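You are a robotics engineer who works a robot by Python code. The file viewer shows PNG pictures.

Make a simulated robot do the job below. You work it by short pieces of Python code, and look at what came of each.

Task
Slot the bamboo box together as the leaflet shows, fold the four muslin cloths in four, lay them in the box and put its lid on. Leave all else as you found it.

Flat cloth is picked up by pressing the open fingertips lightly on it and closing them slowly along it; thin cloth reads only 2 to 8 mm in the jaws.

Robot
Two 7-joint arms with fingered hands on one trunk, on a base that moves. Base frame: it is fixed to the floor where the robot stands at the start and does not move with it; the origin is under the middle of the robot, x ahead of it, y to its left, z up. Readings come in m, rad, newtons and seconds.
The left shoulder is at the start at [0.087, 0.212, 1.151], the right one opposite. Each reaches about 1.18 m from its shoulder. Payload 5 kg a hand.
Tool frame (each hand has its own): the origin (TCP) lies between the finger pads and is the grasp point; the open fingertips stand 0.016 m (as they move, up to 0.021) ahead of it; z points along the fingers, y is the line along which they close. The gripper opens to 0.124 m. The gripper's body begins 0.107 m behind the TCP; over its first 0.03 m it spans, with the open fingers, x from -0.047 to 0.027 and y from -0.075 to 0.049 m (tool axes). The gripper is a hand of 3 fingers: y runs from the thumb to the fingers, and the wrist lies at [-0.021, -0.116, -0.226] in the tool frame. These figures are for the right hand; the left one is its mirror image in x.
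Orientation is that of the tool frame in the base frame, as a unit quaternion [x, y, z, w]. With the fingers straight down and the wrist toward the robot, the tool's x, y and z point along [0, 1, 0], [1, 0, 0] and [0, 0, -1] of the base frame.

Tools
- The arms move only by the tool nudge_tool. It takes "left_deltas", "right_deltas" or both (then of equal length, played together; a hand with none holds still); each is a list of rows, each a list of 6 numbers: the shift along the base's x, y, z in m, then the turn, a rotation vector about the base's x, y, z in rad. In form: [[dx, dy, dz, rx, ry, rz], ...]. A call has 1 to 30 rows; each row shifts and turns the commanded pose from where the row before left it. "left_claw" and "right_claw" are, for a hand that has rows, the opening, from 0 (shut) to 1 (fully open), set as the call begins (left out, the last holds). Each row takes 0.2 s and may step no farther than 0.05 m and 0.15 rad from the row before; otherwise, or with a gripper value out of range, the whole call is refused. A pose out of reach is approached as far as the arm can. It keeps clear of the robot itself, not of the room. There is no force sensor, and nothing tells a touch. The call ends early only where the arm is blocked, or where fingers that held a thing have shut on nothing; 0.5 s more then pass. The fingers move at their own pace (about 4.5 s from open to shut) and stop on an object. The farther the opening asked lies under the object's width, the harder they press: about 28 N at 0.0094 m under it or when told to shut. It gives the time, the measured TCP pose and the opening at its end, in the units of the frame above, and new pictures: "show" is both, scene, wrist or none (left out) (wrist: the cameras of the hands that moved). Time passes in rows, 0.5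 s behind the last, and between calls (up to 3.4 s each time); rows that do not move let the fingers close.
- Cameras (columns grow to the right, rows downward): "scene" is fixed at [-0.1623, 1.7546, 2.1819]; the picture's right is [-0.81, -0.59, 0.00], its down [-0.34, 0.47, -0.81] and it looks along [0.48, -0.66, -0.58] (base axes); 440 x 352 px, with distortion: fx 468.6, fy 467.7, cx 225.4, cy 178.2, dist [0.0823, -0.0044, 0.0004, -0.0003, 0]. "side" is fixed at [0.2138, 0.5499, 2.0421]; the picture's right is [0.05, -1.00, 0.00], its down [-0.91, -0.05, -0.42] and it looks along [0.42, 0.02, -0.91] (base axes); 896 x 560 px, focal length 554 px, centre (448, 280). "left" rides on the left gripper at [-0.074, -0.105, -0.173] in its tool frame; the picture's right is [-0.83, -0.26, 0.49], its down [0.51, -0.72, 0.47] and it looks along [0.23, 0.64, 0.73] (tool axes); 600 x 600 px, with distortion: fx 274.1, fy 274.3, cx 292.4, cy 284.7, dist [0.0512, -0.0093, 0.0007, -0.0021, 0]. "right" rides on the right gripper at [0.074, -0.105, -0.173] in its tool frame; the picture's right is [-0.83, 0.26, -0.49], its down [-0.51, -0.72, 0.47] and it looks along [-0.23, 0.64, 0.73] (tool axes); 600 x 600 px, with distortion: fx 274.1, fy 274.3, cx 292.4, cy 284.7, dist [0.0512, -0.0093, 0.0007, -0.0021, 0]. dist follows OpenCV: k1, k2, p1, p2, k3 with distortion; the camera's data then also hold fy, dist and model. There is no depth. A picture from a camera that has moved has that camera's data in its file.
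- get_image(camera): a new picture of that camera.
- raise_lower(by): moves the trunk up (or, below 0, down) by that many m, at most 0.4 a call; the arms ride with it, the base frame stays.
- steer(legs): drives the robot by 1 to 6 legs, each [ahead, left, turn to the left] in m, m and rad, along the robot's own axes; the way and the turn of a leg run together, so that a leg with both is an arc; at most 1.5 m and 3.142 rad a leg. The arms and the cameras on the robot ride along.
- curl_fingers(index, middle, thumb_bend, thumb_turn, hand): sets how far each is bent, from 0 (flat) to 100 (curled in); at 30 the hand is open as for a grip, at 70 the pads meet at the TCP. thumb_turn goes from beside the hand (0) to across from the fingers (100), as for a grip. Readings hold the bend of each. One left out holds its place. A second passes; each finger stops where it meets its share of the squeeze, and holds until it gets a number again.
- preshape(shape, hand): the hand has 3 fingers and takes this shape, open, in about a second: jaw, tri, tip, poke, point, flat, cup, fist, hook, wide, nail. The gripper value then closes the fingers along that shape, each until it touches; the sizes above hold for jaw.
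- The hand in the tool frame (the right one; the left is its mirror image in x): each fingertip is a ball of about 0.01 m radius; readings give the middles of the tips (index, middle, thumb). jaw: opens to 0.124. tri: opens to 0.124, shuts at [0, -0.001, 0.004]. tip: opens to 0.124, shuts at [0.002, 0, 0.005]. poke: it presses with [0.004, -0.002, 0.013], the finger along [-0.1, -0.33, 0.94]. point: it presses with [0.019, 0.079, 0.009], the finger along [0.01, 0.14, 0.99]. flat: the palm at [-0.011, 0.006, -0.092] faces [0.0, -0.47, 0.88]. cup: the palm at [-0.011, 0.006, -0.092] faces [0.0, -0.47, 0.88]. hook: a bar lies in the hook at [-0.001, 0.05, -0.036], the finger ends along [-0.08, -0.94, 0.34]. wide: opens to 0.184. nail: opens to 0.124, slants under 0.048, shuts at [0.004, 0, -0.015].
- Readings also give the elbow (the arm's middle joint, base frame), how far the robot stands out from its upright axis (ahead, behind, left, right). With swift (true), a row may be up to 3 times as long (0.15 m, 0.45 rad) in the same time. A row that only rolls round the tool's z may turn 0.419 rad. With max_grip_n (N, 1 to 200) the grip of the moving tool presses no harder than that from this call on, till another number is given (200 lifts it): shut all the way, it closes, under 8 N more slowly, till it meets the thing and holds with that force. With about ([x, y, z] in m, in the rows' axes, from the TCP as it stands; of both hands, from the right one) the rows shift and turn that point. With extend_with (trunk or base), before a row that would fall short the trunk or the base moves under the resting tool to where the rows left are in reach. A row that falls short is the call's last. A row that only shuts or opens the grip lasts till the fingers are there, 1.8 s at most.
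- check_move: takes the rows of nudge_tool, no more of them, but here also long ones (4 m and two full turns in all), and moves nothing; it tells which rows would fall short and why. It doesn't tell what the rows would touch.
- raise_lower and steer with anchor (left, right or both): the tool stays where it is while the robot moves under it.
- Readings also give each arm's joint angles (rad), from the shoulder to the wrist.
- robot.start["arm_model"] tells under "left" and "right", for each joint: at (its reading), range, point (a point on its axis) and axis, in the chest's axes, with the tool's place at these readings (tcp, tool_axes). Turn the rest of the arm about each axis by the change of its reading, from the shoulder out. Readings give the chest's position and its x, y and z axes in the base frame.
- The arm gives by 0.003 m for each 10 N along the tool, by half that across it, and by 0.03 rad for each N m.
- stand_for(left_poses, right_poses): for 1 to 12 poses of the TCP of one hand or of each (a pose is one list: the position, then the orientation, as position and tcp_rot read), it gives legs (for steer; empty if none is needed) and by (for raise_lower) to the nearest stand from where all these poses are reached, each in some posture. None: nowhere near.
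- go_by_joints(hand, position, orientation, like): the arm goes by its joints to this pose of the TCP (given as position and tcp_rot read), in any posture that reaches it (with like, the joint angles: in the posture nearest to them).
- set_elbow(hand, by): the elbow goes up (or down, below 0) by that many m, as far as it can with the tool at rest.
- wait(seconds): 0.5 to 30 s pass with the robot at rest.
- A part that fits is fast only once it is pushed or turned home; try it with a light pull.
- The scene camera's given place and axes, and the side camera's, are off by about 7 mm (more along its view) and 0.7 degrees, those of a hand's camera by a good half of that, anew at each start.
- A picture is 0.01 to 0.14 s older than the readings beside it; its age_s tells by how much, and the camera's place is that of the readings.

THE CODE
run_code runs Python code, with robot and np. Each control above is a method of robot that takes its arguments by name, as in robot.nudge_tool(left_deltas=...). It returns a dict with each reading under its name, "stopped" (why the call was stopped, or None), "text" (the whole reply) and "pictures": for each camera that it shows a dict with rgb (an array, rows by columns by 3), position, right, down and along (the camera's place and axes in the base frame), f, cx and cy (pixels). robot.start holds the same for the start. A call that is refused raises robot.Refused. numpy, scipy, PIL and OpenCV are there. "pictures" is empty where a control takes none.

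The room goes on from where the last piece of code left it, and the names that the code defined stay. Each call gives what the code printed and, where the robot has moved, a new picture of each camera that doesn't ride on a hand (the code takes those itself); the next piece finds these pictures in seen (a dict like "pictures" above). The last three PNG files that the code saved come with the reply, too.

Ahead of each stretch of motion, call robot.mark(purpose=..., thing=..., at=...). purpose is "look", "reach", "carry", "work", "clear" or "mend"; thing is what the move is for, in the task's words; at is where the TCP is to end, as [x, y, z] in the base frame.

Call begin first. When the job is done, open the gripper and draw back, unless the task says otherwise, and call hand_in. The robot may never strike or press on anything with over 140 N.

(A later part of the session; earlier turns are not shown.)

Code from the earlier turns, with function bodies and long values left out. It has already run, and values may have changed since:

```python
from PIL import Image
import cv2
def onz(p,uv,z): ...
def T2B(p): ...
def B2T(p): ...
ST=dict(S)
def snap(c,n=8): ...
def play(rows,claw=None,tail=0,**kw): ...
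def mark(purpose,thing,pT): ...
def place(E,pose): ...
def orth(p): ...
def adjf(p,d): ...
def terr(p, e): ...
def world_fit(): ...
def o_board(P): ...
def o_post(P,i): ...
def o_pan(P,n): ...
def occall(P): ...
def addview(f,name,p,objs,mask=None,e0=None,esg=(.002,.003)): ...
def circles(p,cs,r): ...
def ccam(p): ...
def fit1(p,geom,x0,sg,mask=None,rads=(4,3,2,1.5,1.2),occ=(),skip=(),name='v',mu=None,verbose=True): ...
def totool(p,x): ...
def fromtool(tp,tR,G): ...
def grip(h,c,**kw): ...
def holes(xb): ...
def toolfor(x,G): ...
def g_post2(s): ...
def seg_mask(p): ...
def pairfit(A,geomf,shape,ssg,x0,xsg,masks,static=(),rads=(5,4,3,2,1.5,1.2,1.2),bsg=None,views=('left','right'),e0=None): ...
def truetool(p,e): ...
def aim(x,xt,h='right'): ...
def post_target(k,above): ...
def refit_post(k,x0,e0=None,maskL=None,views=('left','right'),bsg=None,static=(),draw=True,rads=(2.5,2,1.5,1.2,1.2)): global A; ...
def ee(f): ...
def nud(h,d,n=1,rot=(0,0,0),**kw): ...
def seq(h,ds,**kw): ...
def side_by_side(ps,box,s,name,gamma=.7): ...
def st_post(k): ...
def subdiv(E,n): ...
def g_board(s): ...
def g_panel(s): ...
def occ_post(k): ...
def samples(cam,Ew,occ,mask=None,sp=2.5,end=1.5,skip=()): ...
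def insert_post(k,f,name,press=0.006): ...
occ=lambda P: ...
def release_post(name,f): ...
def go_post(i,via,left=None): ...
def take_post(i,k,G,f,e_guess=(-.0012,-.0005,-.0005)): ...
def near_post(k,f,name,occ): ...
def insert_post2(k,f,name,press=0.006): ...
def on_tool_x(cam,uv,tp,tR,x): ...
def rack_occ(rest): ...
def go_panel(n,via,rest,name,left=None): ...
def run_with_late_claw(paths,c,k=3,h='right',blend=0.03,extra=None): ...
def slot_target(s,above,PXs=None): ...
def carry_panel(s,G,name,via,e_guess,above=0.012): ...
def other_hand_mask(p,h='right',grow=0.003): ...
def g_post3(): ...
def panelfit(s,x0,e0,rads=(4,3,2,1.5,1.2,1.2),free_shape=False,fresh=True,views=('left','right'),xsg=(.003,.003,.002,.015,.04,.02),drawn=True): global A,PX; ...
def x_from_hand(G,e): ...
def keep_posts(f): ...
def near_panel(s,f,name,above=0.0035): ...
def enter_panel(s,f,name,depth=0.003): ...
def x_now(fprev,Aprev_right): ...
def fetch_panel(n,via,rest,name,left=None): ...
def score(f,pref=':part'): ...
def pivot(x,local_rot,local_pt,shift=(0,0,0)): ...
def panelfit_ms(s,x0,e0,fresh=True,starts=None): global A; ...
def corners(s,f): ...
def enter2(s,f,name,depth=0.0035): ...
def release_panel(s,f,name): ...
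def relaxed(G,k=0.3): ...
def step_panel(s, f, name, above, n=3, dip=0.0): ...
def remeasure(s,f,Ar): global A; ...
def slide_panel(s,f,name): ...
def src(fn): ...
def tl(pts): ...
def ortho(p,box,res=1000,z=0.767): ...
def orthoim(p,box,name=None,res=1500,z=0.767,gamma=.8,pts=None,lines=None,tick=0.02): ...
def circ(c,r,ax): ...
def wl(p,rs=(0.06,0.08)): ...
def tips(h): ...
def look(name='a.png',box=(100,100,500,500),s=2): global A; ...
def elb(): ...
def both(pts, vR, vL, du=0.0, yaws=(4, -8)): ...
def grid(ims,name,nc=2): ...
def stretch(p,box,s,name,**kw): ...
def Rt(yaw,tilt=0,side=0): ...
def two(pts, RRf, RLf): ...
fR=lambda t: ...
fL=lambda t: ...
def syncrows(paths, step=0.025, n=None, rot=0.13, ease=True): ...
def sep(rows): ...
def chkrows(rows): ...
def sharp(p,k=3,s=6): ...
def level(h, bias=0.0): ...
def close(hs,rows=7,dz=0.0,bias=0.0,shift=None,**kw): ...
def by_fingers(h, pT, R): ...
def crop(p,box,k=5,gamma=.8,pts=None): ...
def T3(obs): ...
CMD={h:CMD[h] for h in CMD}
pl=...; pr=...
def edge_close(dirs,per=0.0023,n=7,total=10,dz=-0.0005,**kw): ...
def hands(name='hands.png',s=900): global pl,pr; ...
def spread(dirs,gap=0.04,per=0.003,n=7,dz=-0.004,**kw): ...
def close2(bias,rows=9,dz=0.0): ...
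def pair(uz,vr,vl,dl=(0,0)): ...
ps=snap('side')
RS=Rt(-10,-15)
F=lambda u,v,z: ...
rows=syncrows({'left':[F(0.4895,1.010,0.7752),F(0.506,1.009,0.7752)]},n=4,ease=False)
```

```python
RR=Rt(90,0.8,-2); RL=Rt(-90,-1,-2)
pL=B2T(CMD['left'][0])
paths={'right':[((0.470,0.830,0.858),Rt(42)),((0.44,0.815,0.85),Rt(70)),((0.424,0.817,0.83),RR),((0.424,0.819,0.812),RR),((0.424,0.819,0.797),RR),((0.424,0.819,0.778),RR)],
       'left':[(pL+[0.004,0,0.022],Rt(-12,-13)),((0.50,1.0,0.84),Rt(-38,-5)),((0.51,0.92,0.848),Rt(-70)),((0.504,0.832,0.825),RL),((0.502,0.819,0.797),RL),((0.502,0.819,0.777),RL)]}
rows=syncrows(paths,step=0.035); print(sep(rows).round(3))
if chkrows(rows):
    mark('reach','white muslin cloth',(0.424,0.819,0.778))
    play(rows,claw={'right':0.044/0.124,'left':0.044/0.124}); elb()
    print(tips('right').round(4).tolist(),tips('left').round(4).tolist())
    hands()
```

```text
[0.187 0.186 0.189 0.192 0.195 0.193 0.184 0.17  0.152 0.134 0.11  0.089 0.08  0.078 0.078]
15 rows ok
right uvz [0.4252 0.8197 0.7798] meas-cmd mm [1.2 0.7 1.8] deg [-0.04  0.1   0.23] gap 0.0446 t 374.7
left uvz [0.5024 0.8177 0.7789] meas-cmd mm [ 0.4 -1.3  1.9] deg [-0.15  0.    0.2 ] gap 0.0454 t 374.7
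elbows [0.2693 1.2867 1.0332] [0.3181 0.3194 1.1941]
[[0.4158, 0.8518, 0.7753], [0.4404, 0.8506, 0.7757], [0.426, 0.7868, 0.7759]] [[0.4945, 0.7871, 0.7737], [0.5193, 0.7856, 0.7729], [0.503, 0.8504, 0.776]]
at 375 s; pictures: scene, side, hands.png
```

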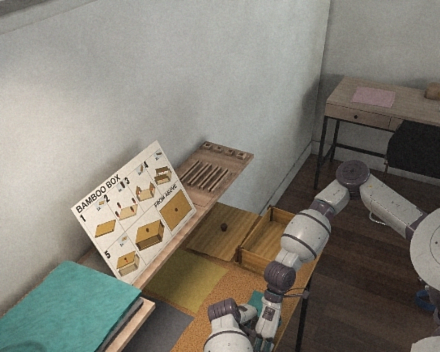

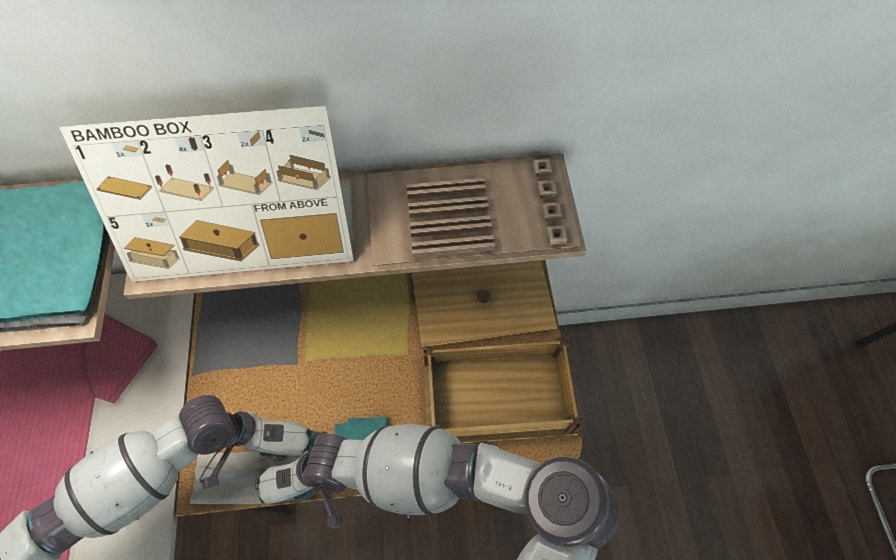

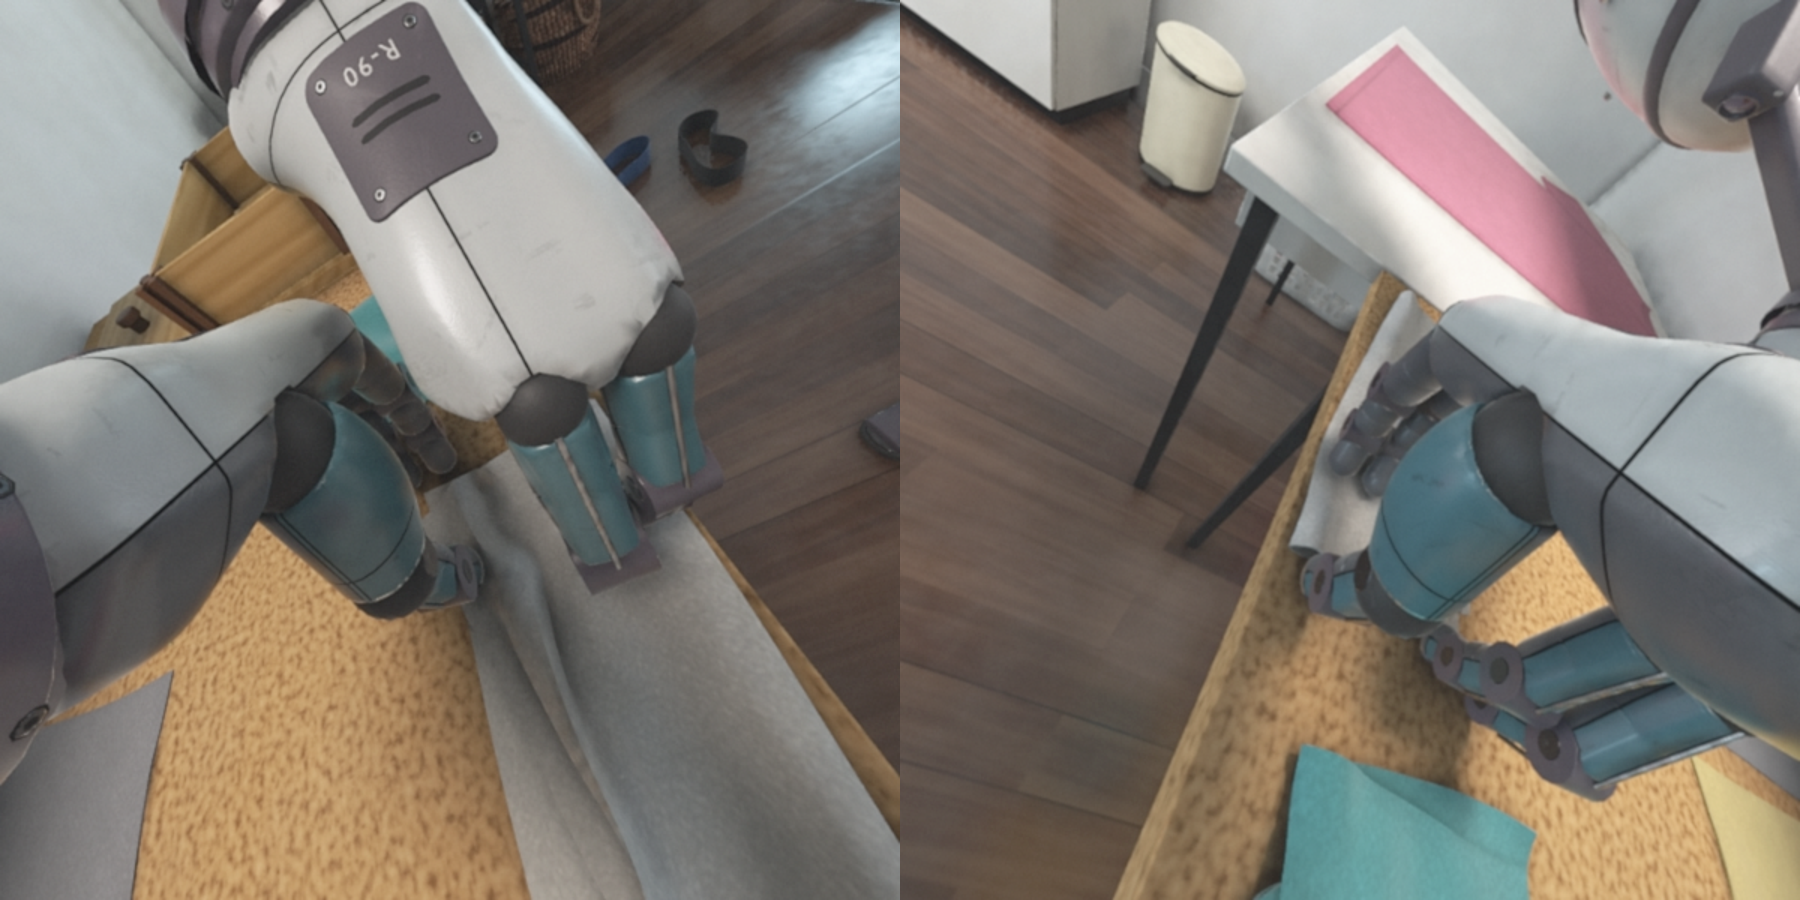

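```python
def edge_close(dirs,per=0.0023,n=7,total=10,dz=-0.0005,tilt=None,**kw):
    out={}
    for h,d in dirs.items():
        z=np.zeros((total,6)); z[0,2]=dz; d=np.array([d[0],d[1],0.]); d/=np.linalg.norm(d)
        if tilt and h in tilt: z[0,3:]=-np.radians(tilt[h])*CMD[h][1][:,0]
        z[:n,:3]+=T2B(d*per); out[h]=z
    r=play(out,claw={h:0 for h in dirs},**kw)
    for h in dirs: print(h,tips(h).round(4).tolist(),ST[h+'_bend'])
    return r
mark('work','white muslin cloth',(0.424,0.838,0.778))
edge_close({'right':(0,1),'left':(0,1)},per=0.0024,n=8,total=11,tilt={'right':0.9})
hands()
```

```text
right uvz [0.4248 0.8393 0.7803] meas-cmd mm [0.8 1.1 2.8] deg [-0.27 -0.19  0.2 ] gap 0.0 t 377.3
left uvz [0.5022 0.8376 0.7801] meas-cmd mm [ 0.2 -0.6  3.6] deg [-0.26  0.01  0.2 ] gap 0.0 t 377.3
right [[0.4171, 0.8435, 0.7753], [0.4398, 0.8407, 0.7759], [0.4263, 0.8252, 0.7765]] [71.0, 72.0, 68.0, 100.0]
left [[0.4909, 0.8314, 0.7747], [0.5175, 0.8353, 0.7732], [0.5017, 0.85, 0.775]] [68.0, 71.0, 70.0, 100.0]
at 379 s; pictures: scene, side, hands.png
```

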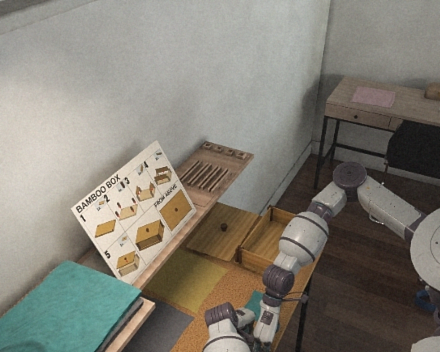

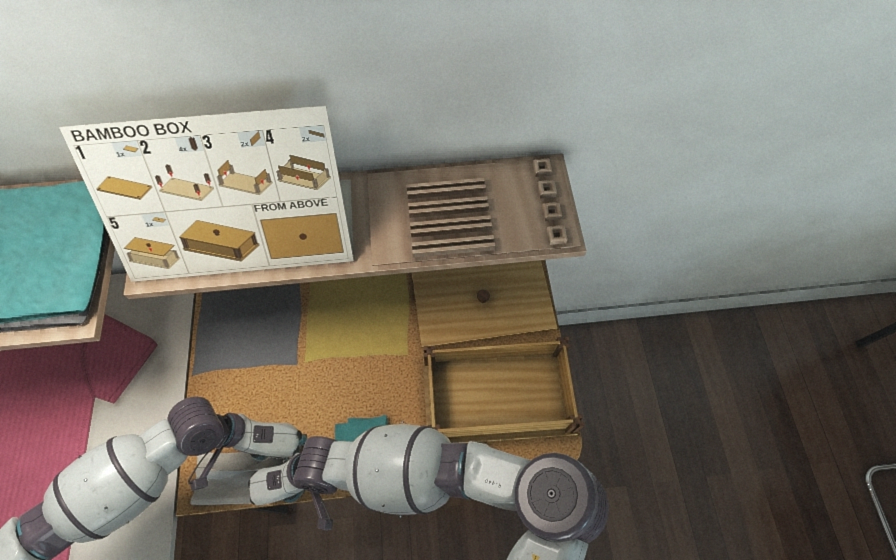

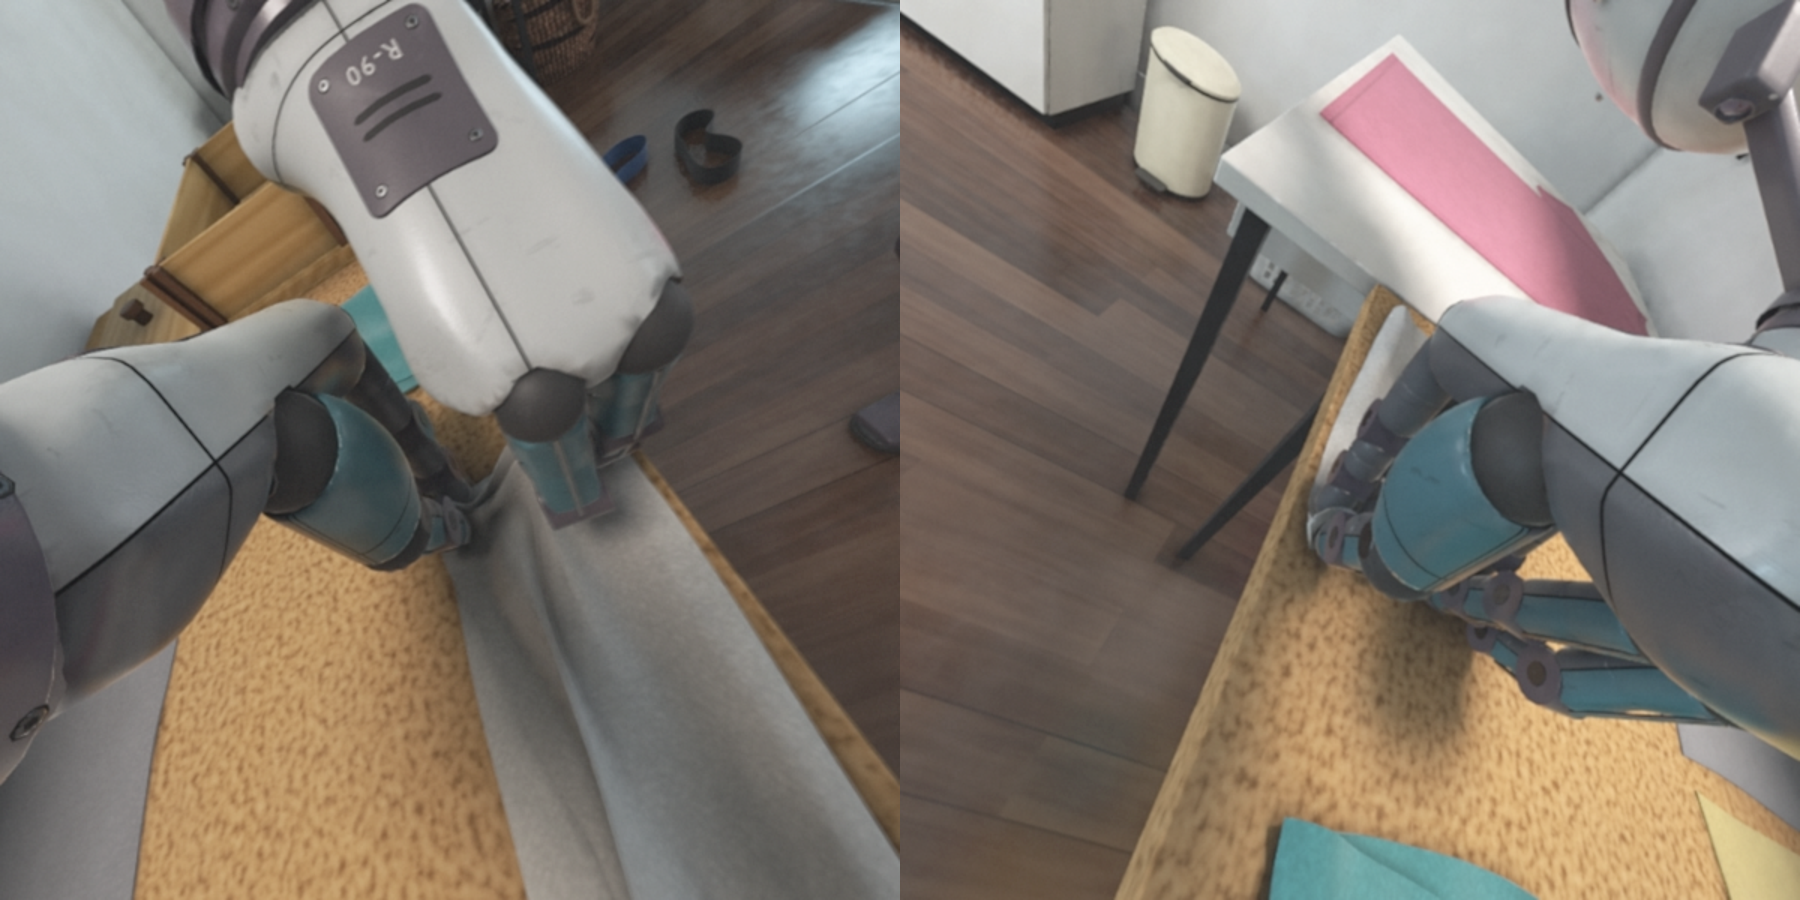

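```python
RR=CMD['right'][1]; RL=CMD['left'][1]
def pair2(vz,ur,ul,dv=0):
    return {'right':[((ur if np.isscalar(ur) else ur[i],v,z),RR) for i,(v,z) in enumerate(vz)],
            'left':[((ul if np.isscalar(ul) else ul[i],v+dv,z),RL) for i,(v,z) in enumerate(vz)]}
mark('work','white muslin cloth',(0.435,0.86,0.85))
play(syncrows(pair2([(0.843,0.815),(0.862,0.852)],[0.427,0.433],[0.505,0.512]),step=0.022))
hands()
```

```text
right uvz [0.4348 0.8623 0.8522] meas-cmd mm [1.8 0.3 0.2] deg [-0.26 -0.07  0.21] gap 0.0 t 380.2
left uvz [0.5126 0.8613 0.8525] meas-cmd mm [ 0.6 -0.7  0.5] deg [-0.25  0.12  0.2 ] gap 0.0 t 380.2
at 380 s; pictures: scene, side, hands.png
```

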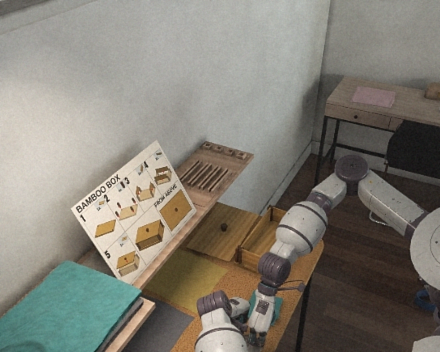

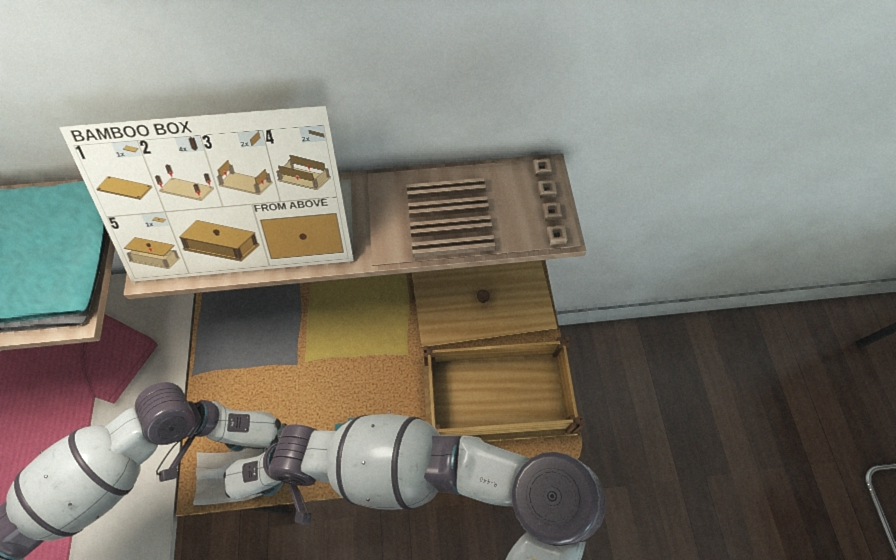

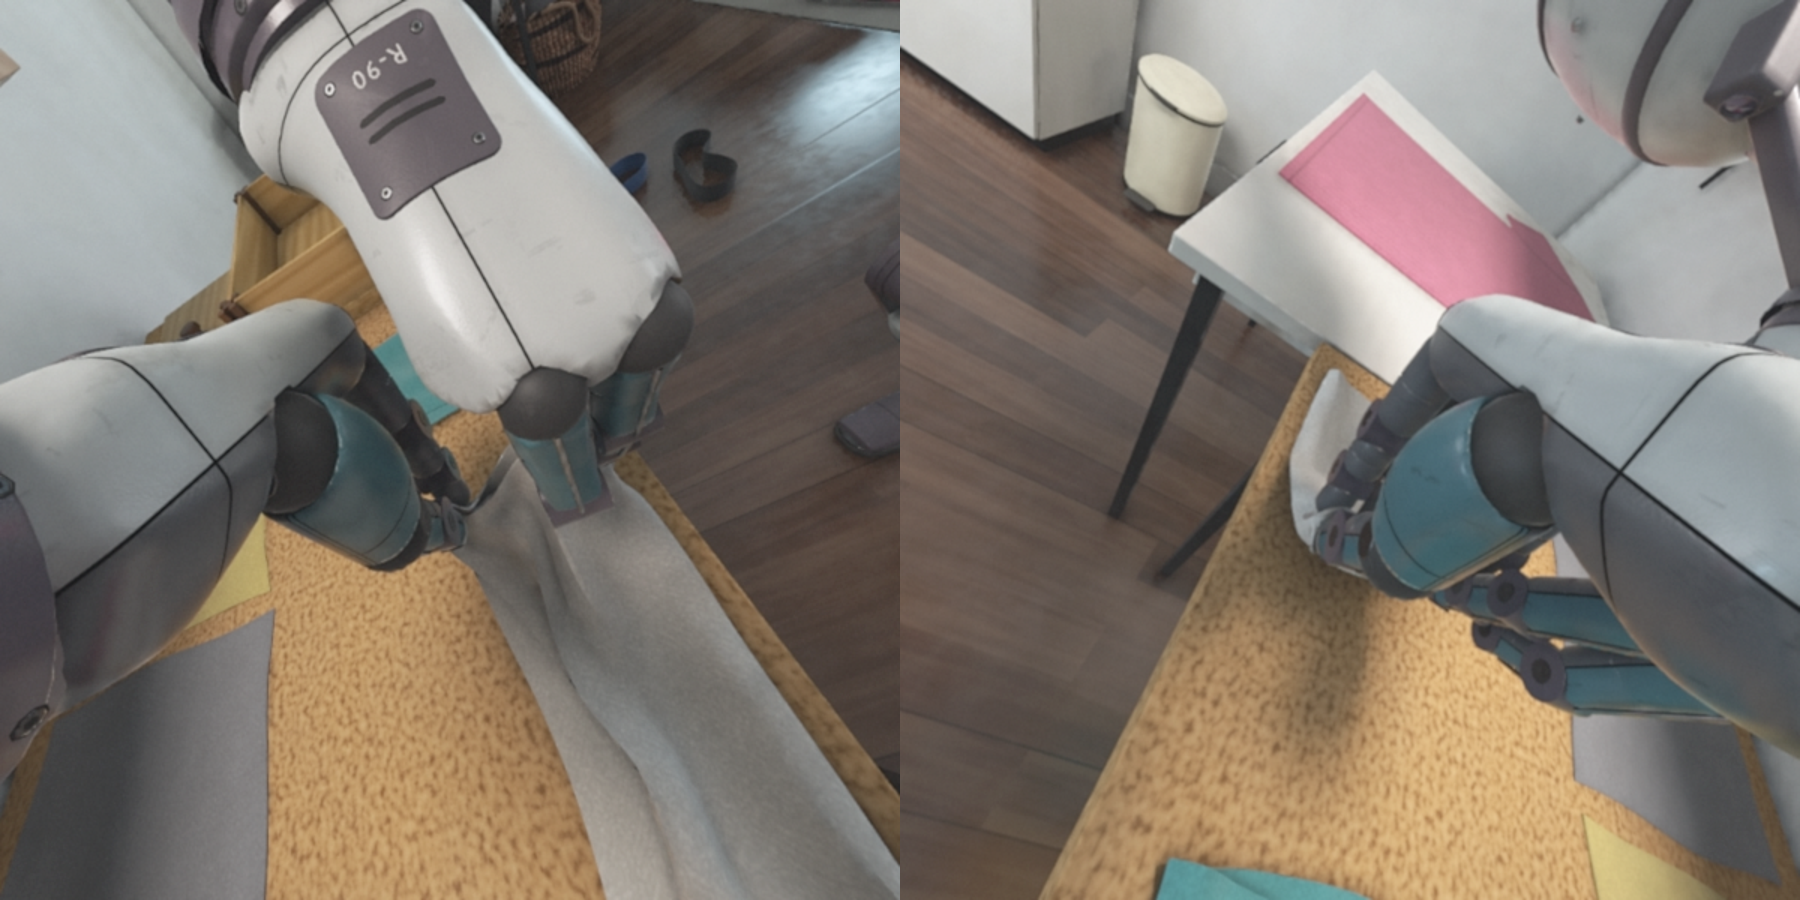

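```python
rows=syncrows(pair2([(0.905,0.91),(0.972,0.968)],[0.440,0.448],[0.521,0.531]),step=0.028); print(sep(rows).round(3))
if chkrows(rows):
    mark('work','white muslin cloth',(0.448,0.972,0.968))
    play(rows); elb(); hands()
    ps=snap('side')
    grid([crop(sharp(pl,2),(260,280,500,520),4),crop(sharp(pr,2),(180,230,420,470),4)],'z.png')
```

```text
[0.079 0.08  0.081 0.081 0.081 0.082 0.083 0.083]
8 rows ok
right uvz [0.4504 0.9729 0.9688] meas-cmd mm [2.4 0.9 0.8] deg [-0.26 -0.07  0.21] gap 0.0 t 382.2
left uvz [0.5315 0.9716 0.9693] meas-cmd mm [ 0.5 -0.4  1.3] deg [-0.25  0.12  0.32] gap 0.0 t 382.2
elbows [0.2195 1.3551 1.114 ] [0.3508 0.4334 1.285 ]
at 382 s; pictures: scene, side, hands.png, z.png
```

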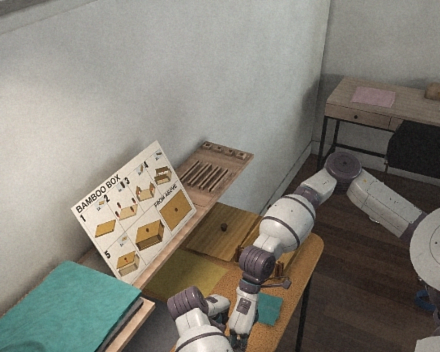

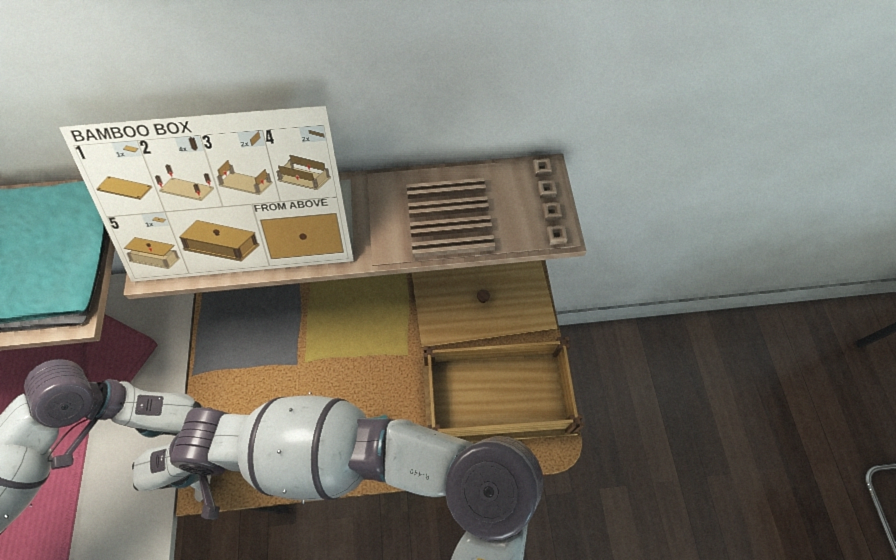

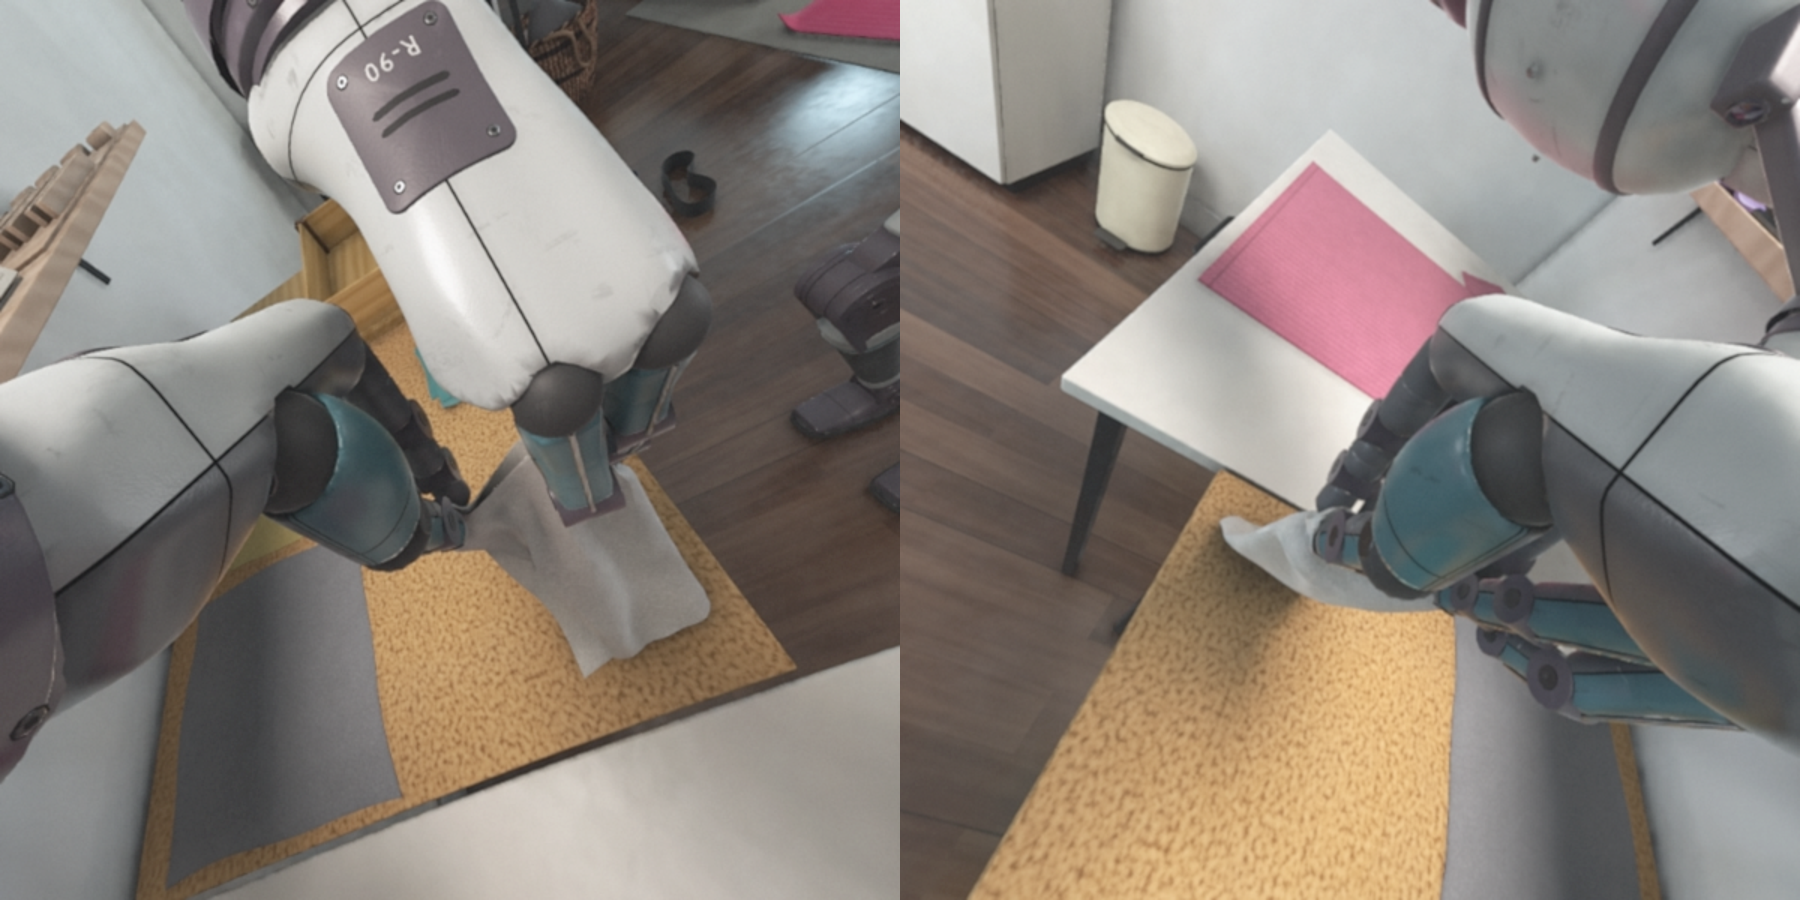

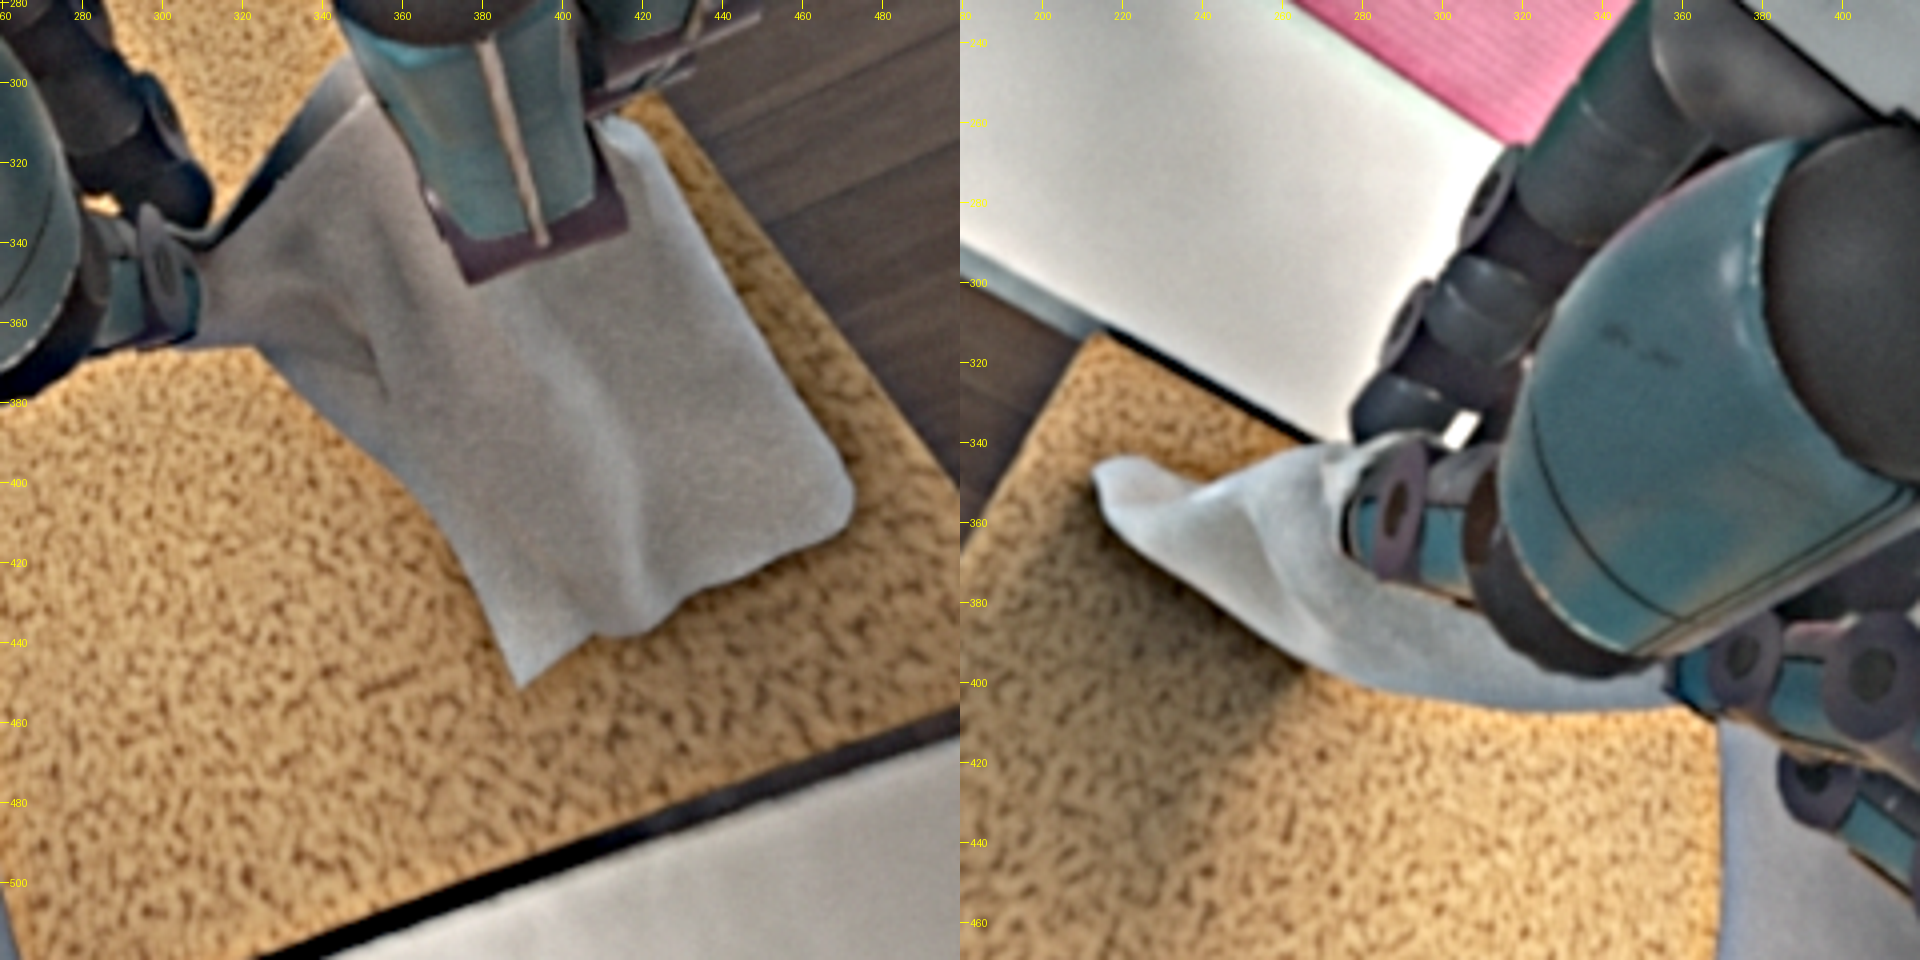

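```python
rows=syncrows(pair2([(0.925,0.925),(0.875,0.882),(0.842,0.862)],0.450,0.533),step=0.024); print(sep(rows).round(3))
if chkrows(rows):
    mark('work','white muslin cloth',(0.45,0.842,0.862))
    play(rows); elb(); hands()
    grid([orthoim(p,(0.38,0.62,0.76,1.08),res=2700) for p in (pl,snap('side'))],'orth.png')
```

```text
[0.083 0.083 0.083 0.083 0.083 0.083 0.083 0.083 0.083]
9 rows ok
right uvz [0.4517 0.8433 0.8625] meas-cmd mm [1.7 1.3 0.5] deg [-0.16 -0.2   0.32] gap 0.0 t 384.6
left uvz [0.5332 0.8423 0.8632] meas-cmd mm [0.2 0.3 1.2] deg [-0.14  0.11  0.2 ] gap 0.0 t 384.6
elbows [0.2752 1.2917 1.0701] [0.318  0.3253 1.2199]
at 385 s; pictures: scene, side, hands.png, orth.png
```

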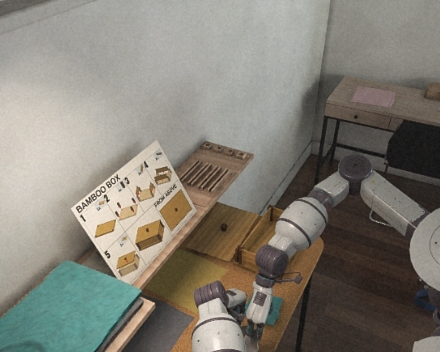

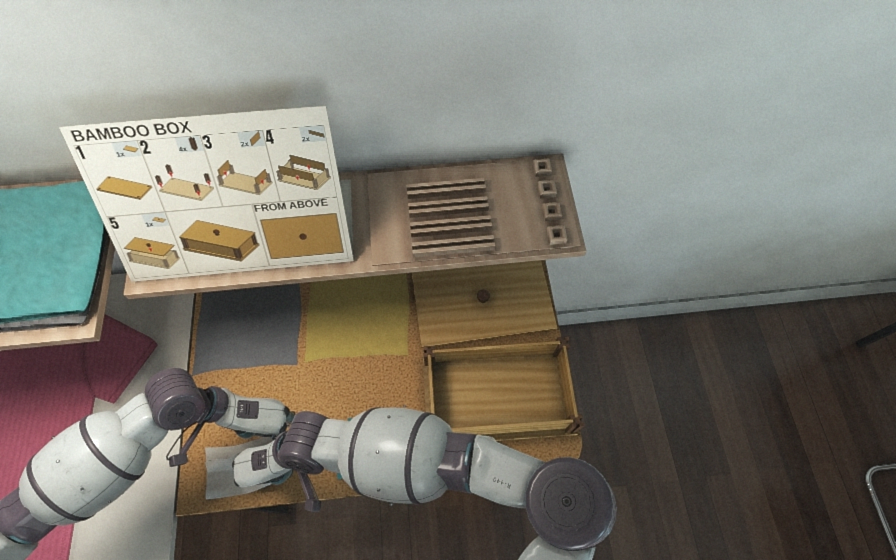

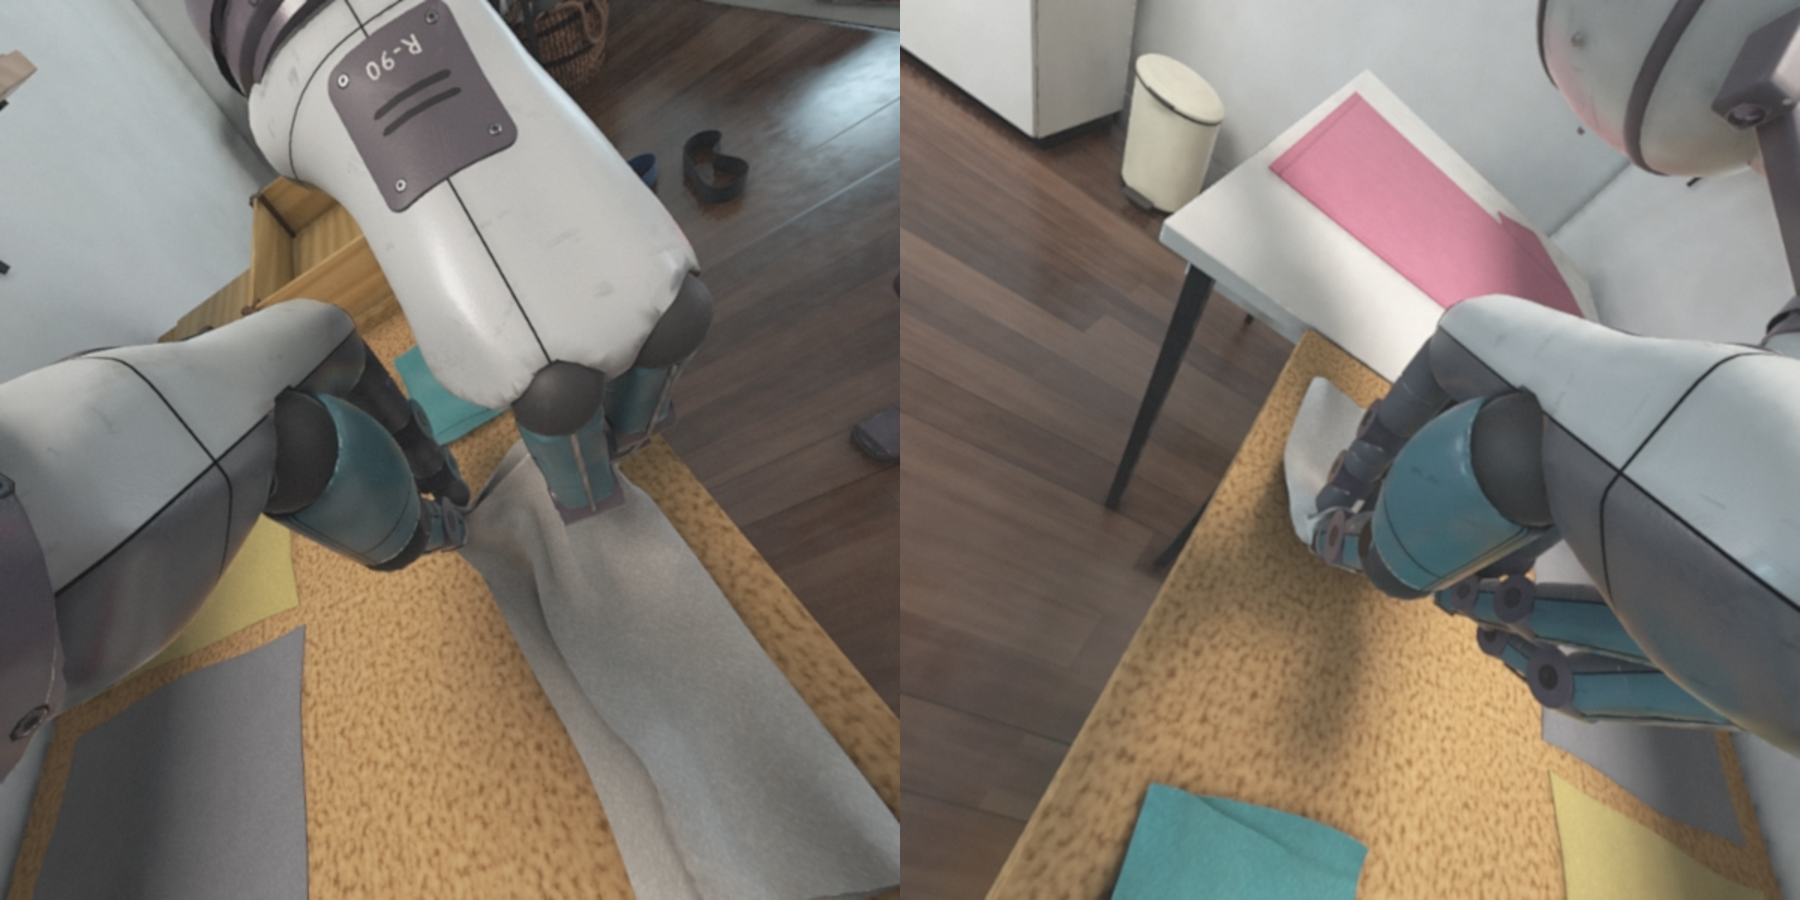

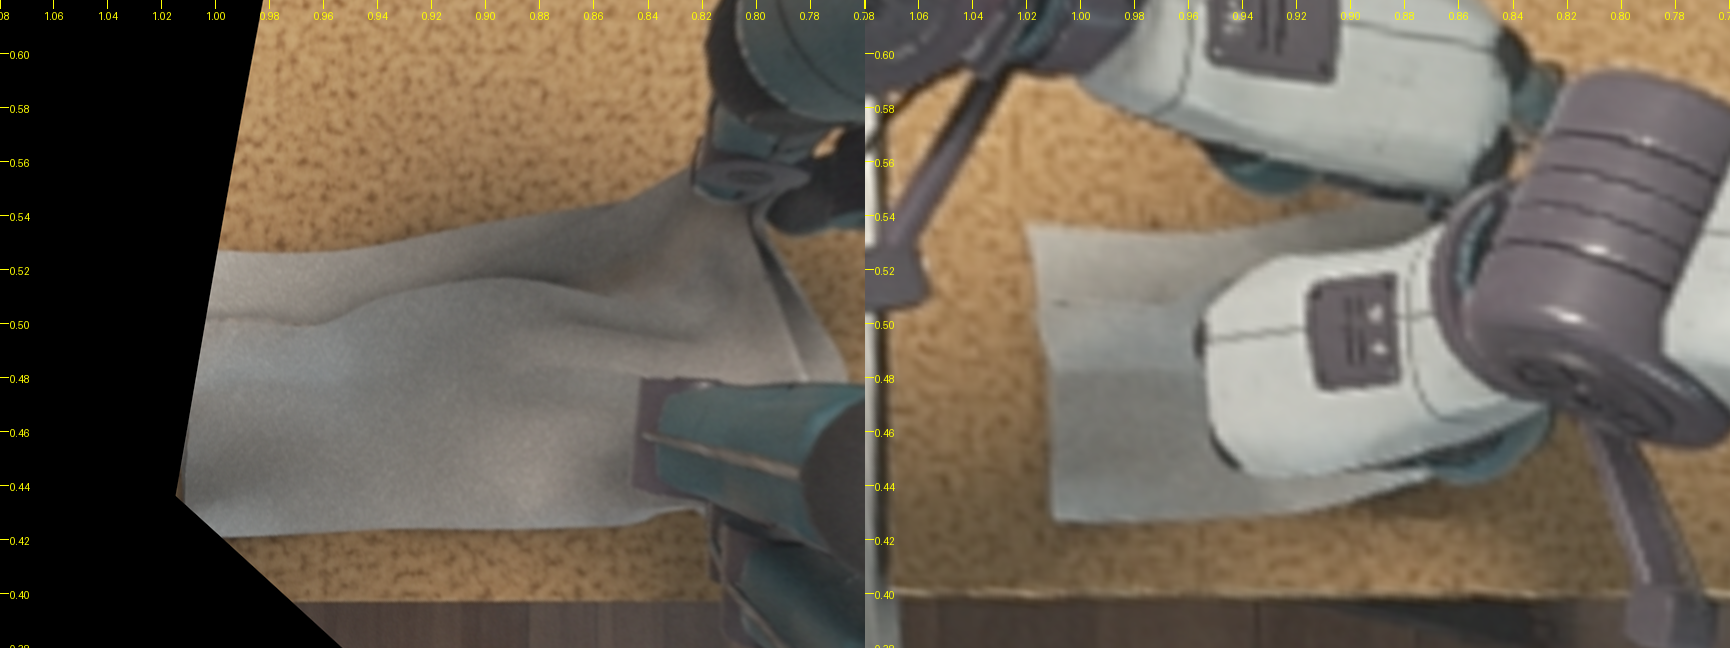

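```python
pl=snap('left',24); ps=snap('side',24)
def contrast(p,box,k,lo=2,hi=98):
    x0,y0,x1,y1=box; g=p['rgb'][y0:y1,x0:x1].astype(np.float32).mean(2); g=cv2.GaussianBlur(g,(0,0),0.8)
    h=g-cv2.GaussianBlur(g,(0,0),12); a=np.clip(128+h*9,0,255).astype(np.uint8)
    return Image.fromarray(a).resize(((x1-x0)*k,(y1-y0)*k),Image.BICUBIC).convert('RGB')
grid([contrast(pl,(300,300,600,600),3),contrast(ps,(190,420,290,520),9)],'z.png')
```

```text
at 385 s; pictures: z.png
```

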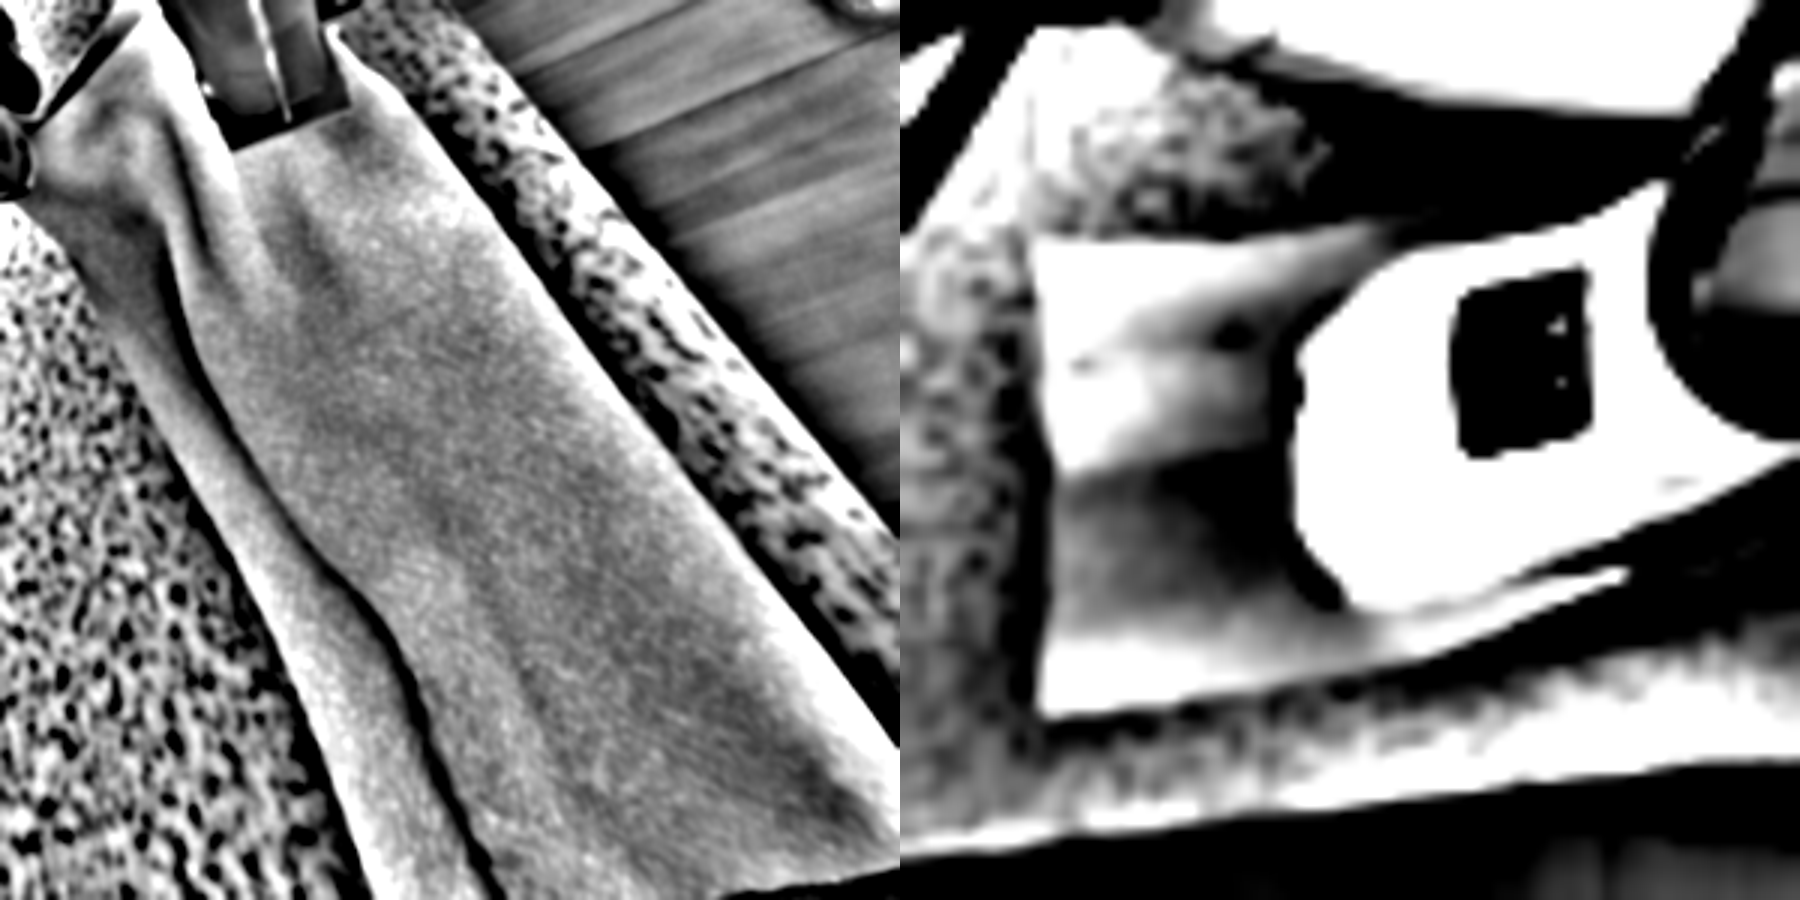

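```python
rows=syncrows(pair2([(0.885,0.864),(0.925,0.852),(0.956,0.826),(0.974,0.799)],[0.448,0.446,0.444,0.443],[0.531,0.529,0.527,0.526]),step=0.02); print(sep(rows).round(3))
if chkrows(rows):
    mark('work','white muslin cloth',(0.443,0.974,0.799))
    play(rows); elb(); hands()
    grid([orthoim(p,(0.38,0.62,0.76,1.08),res=2700) for p in (pl,pr)],'orth.png')
```

```text
[0.083 0.083 0.083 0.083 0.083 0.083 0.083 0.083 0.083 0.083]
10 rows ok
right uvz [0.4452 0.9751 0.7999] meas-cmd mm [2.2 1.1 0.9] deg [-0.25  0.04  0.21] gap 0.0 t 387.0
left uvz [0.5262 0.9737 0.8002] meas-cmd mm [ 0.2 -0.3  1.2] deg [-0.14  0.11  0.2 ] gap 0.0 t 387.0
elbows [0.2056 1.3565 1.056 ] [0.373  0.4584 1.204 ]
at 387 s; pictures: scene, side, hands.png, orth.png
```

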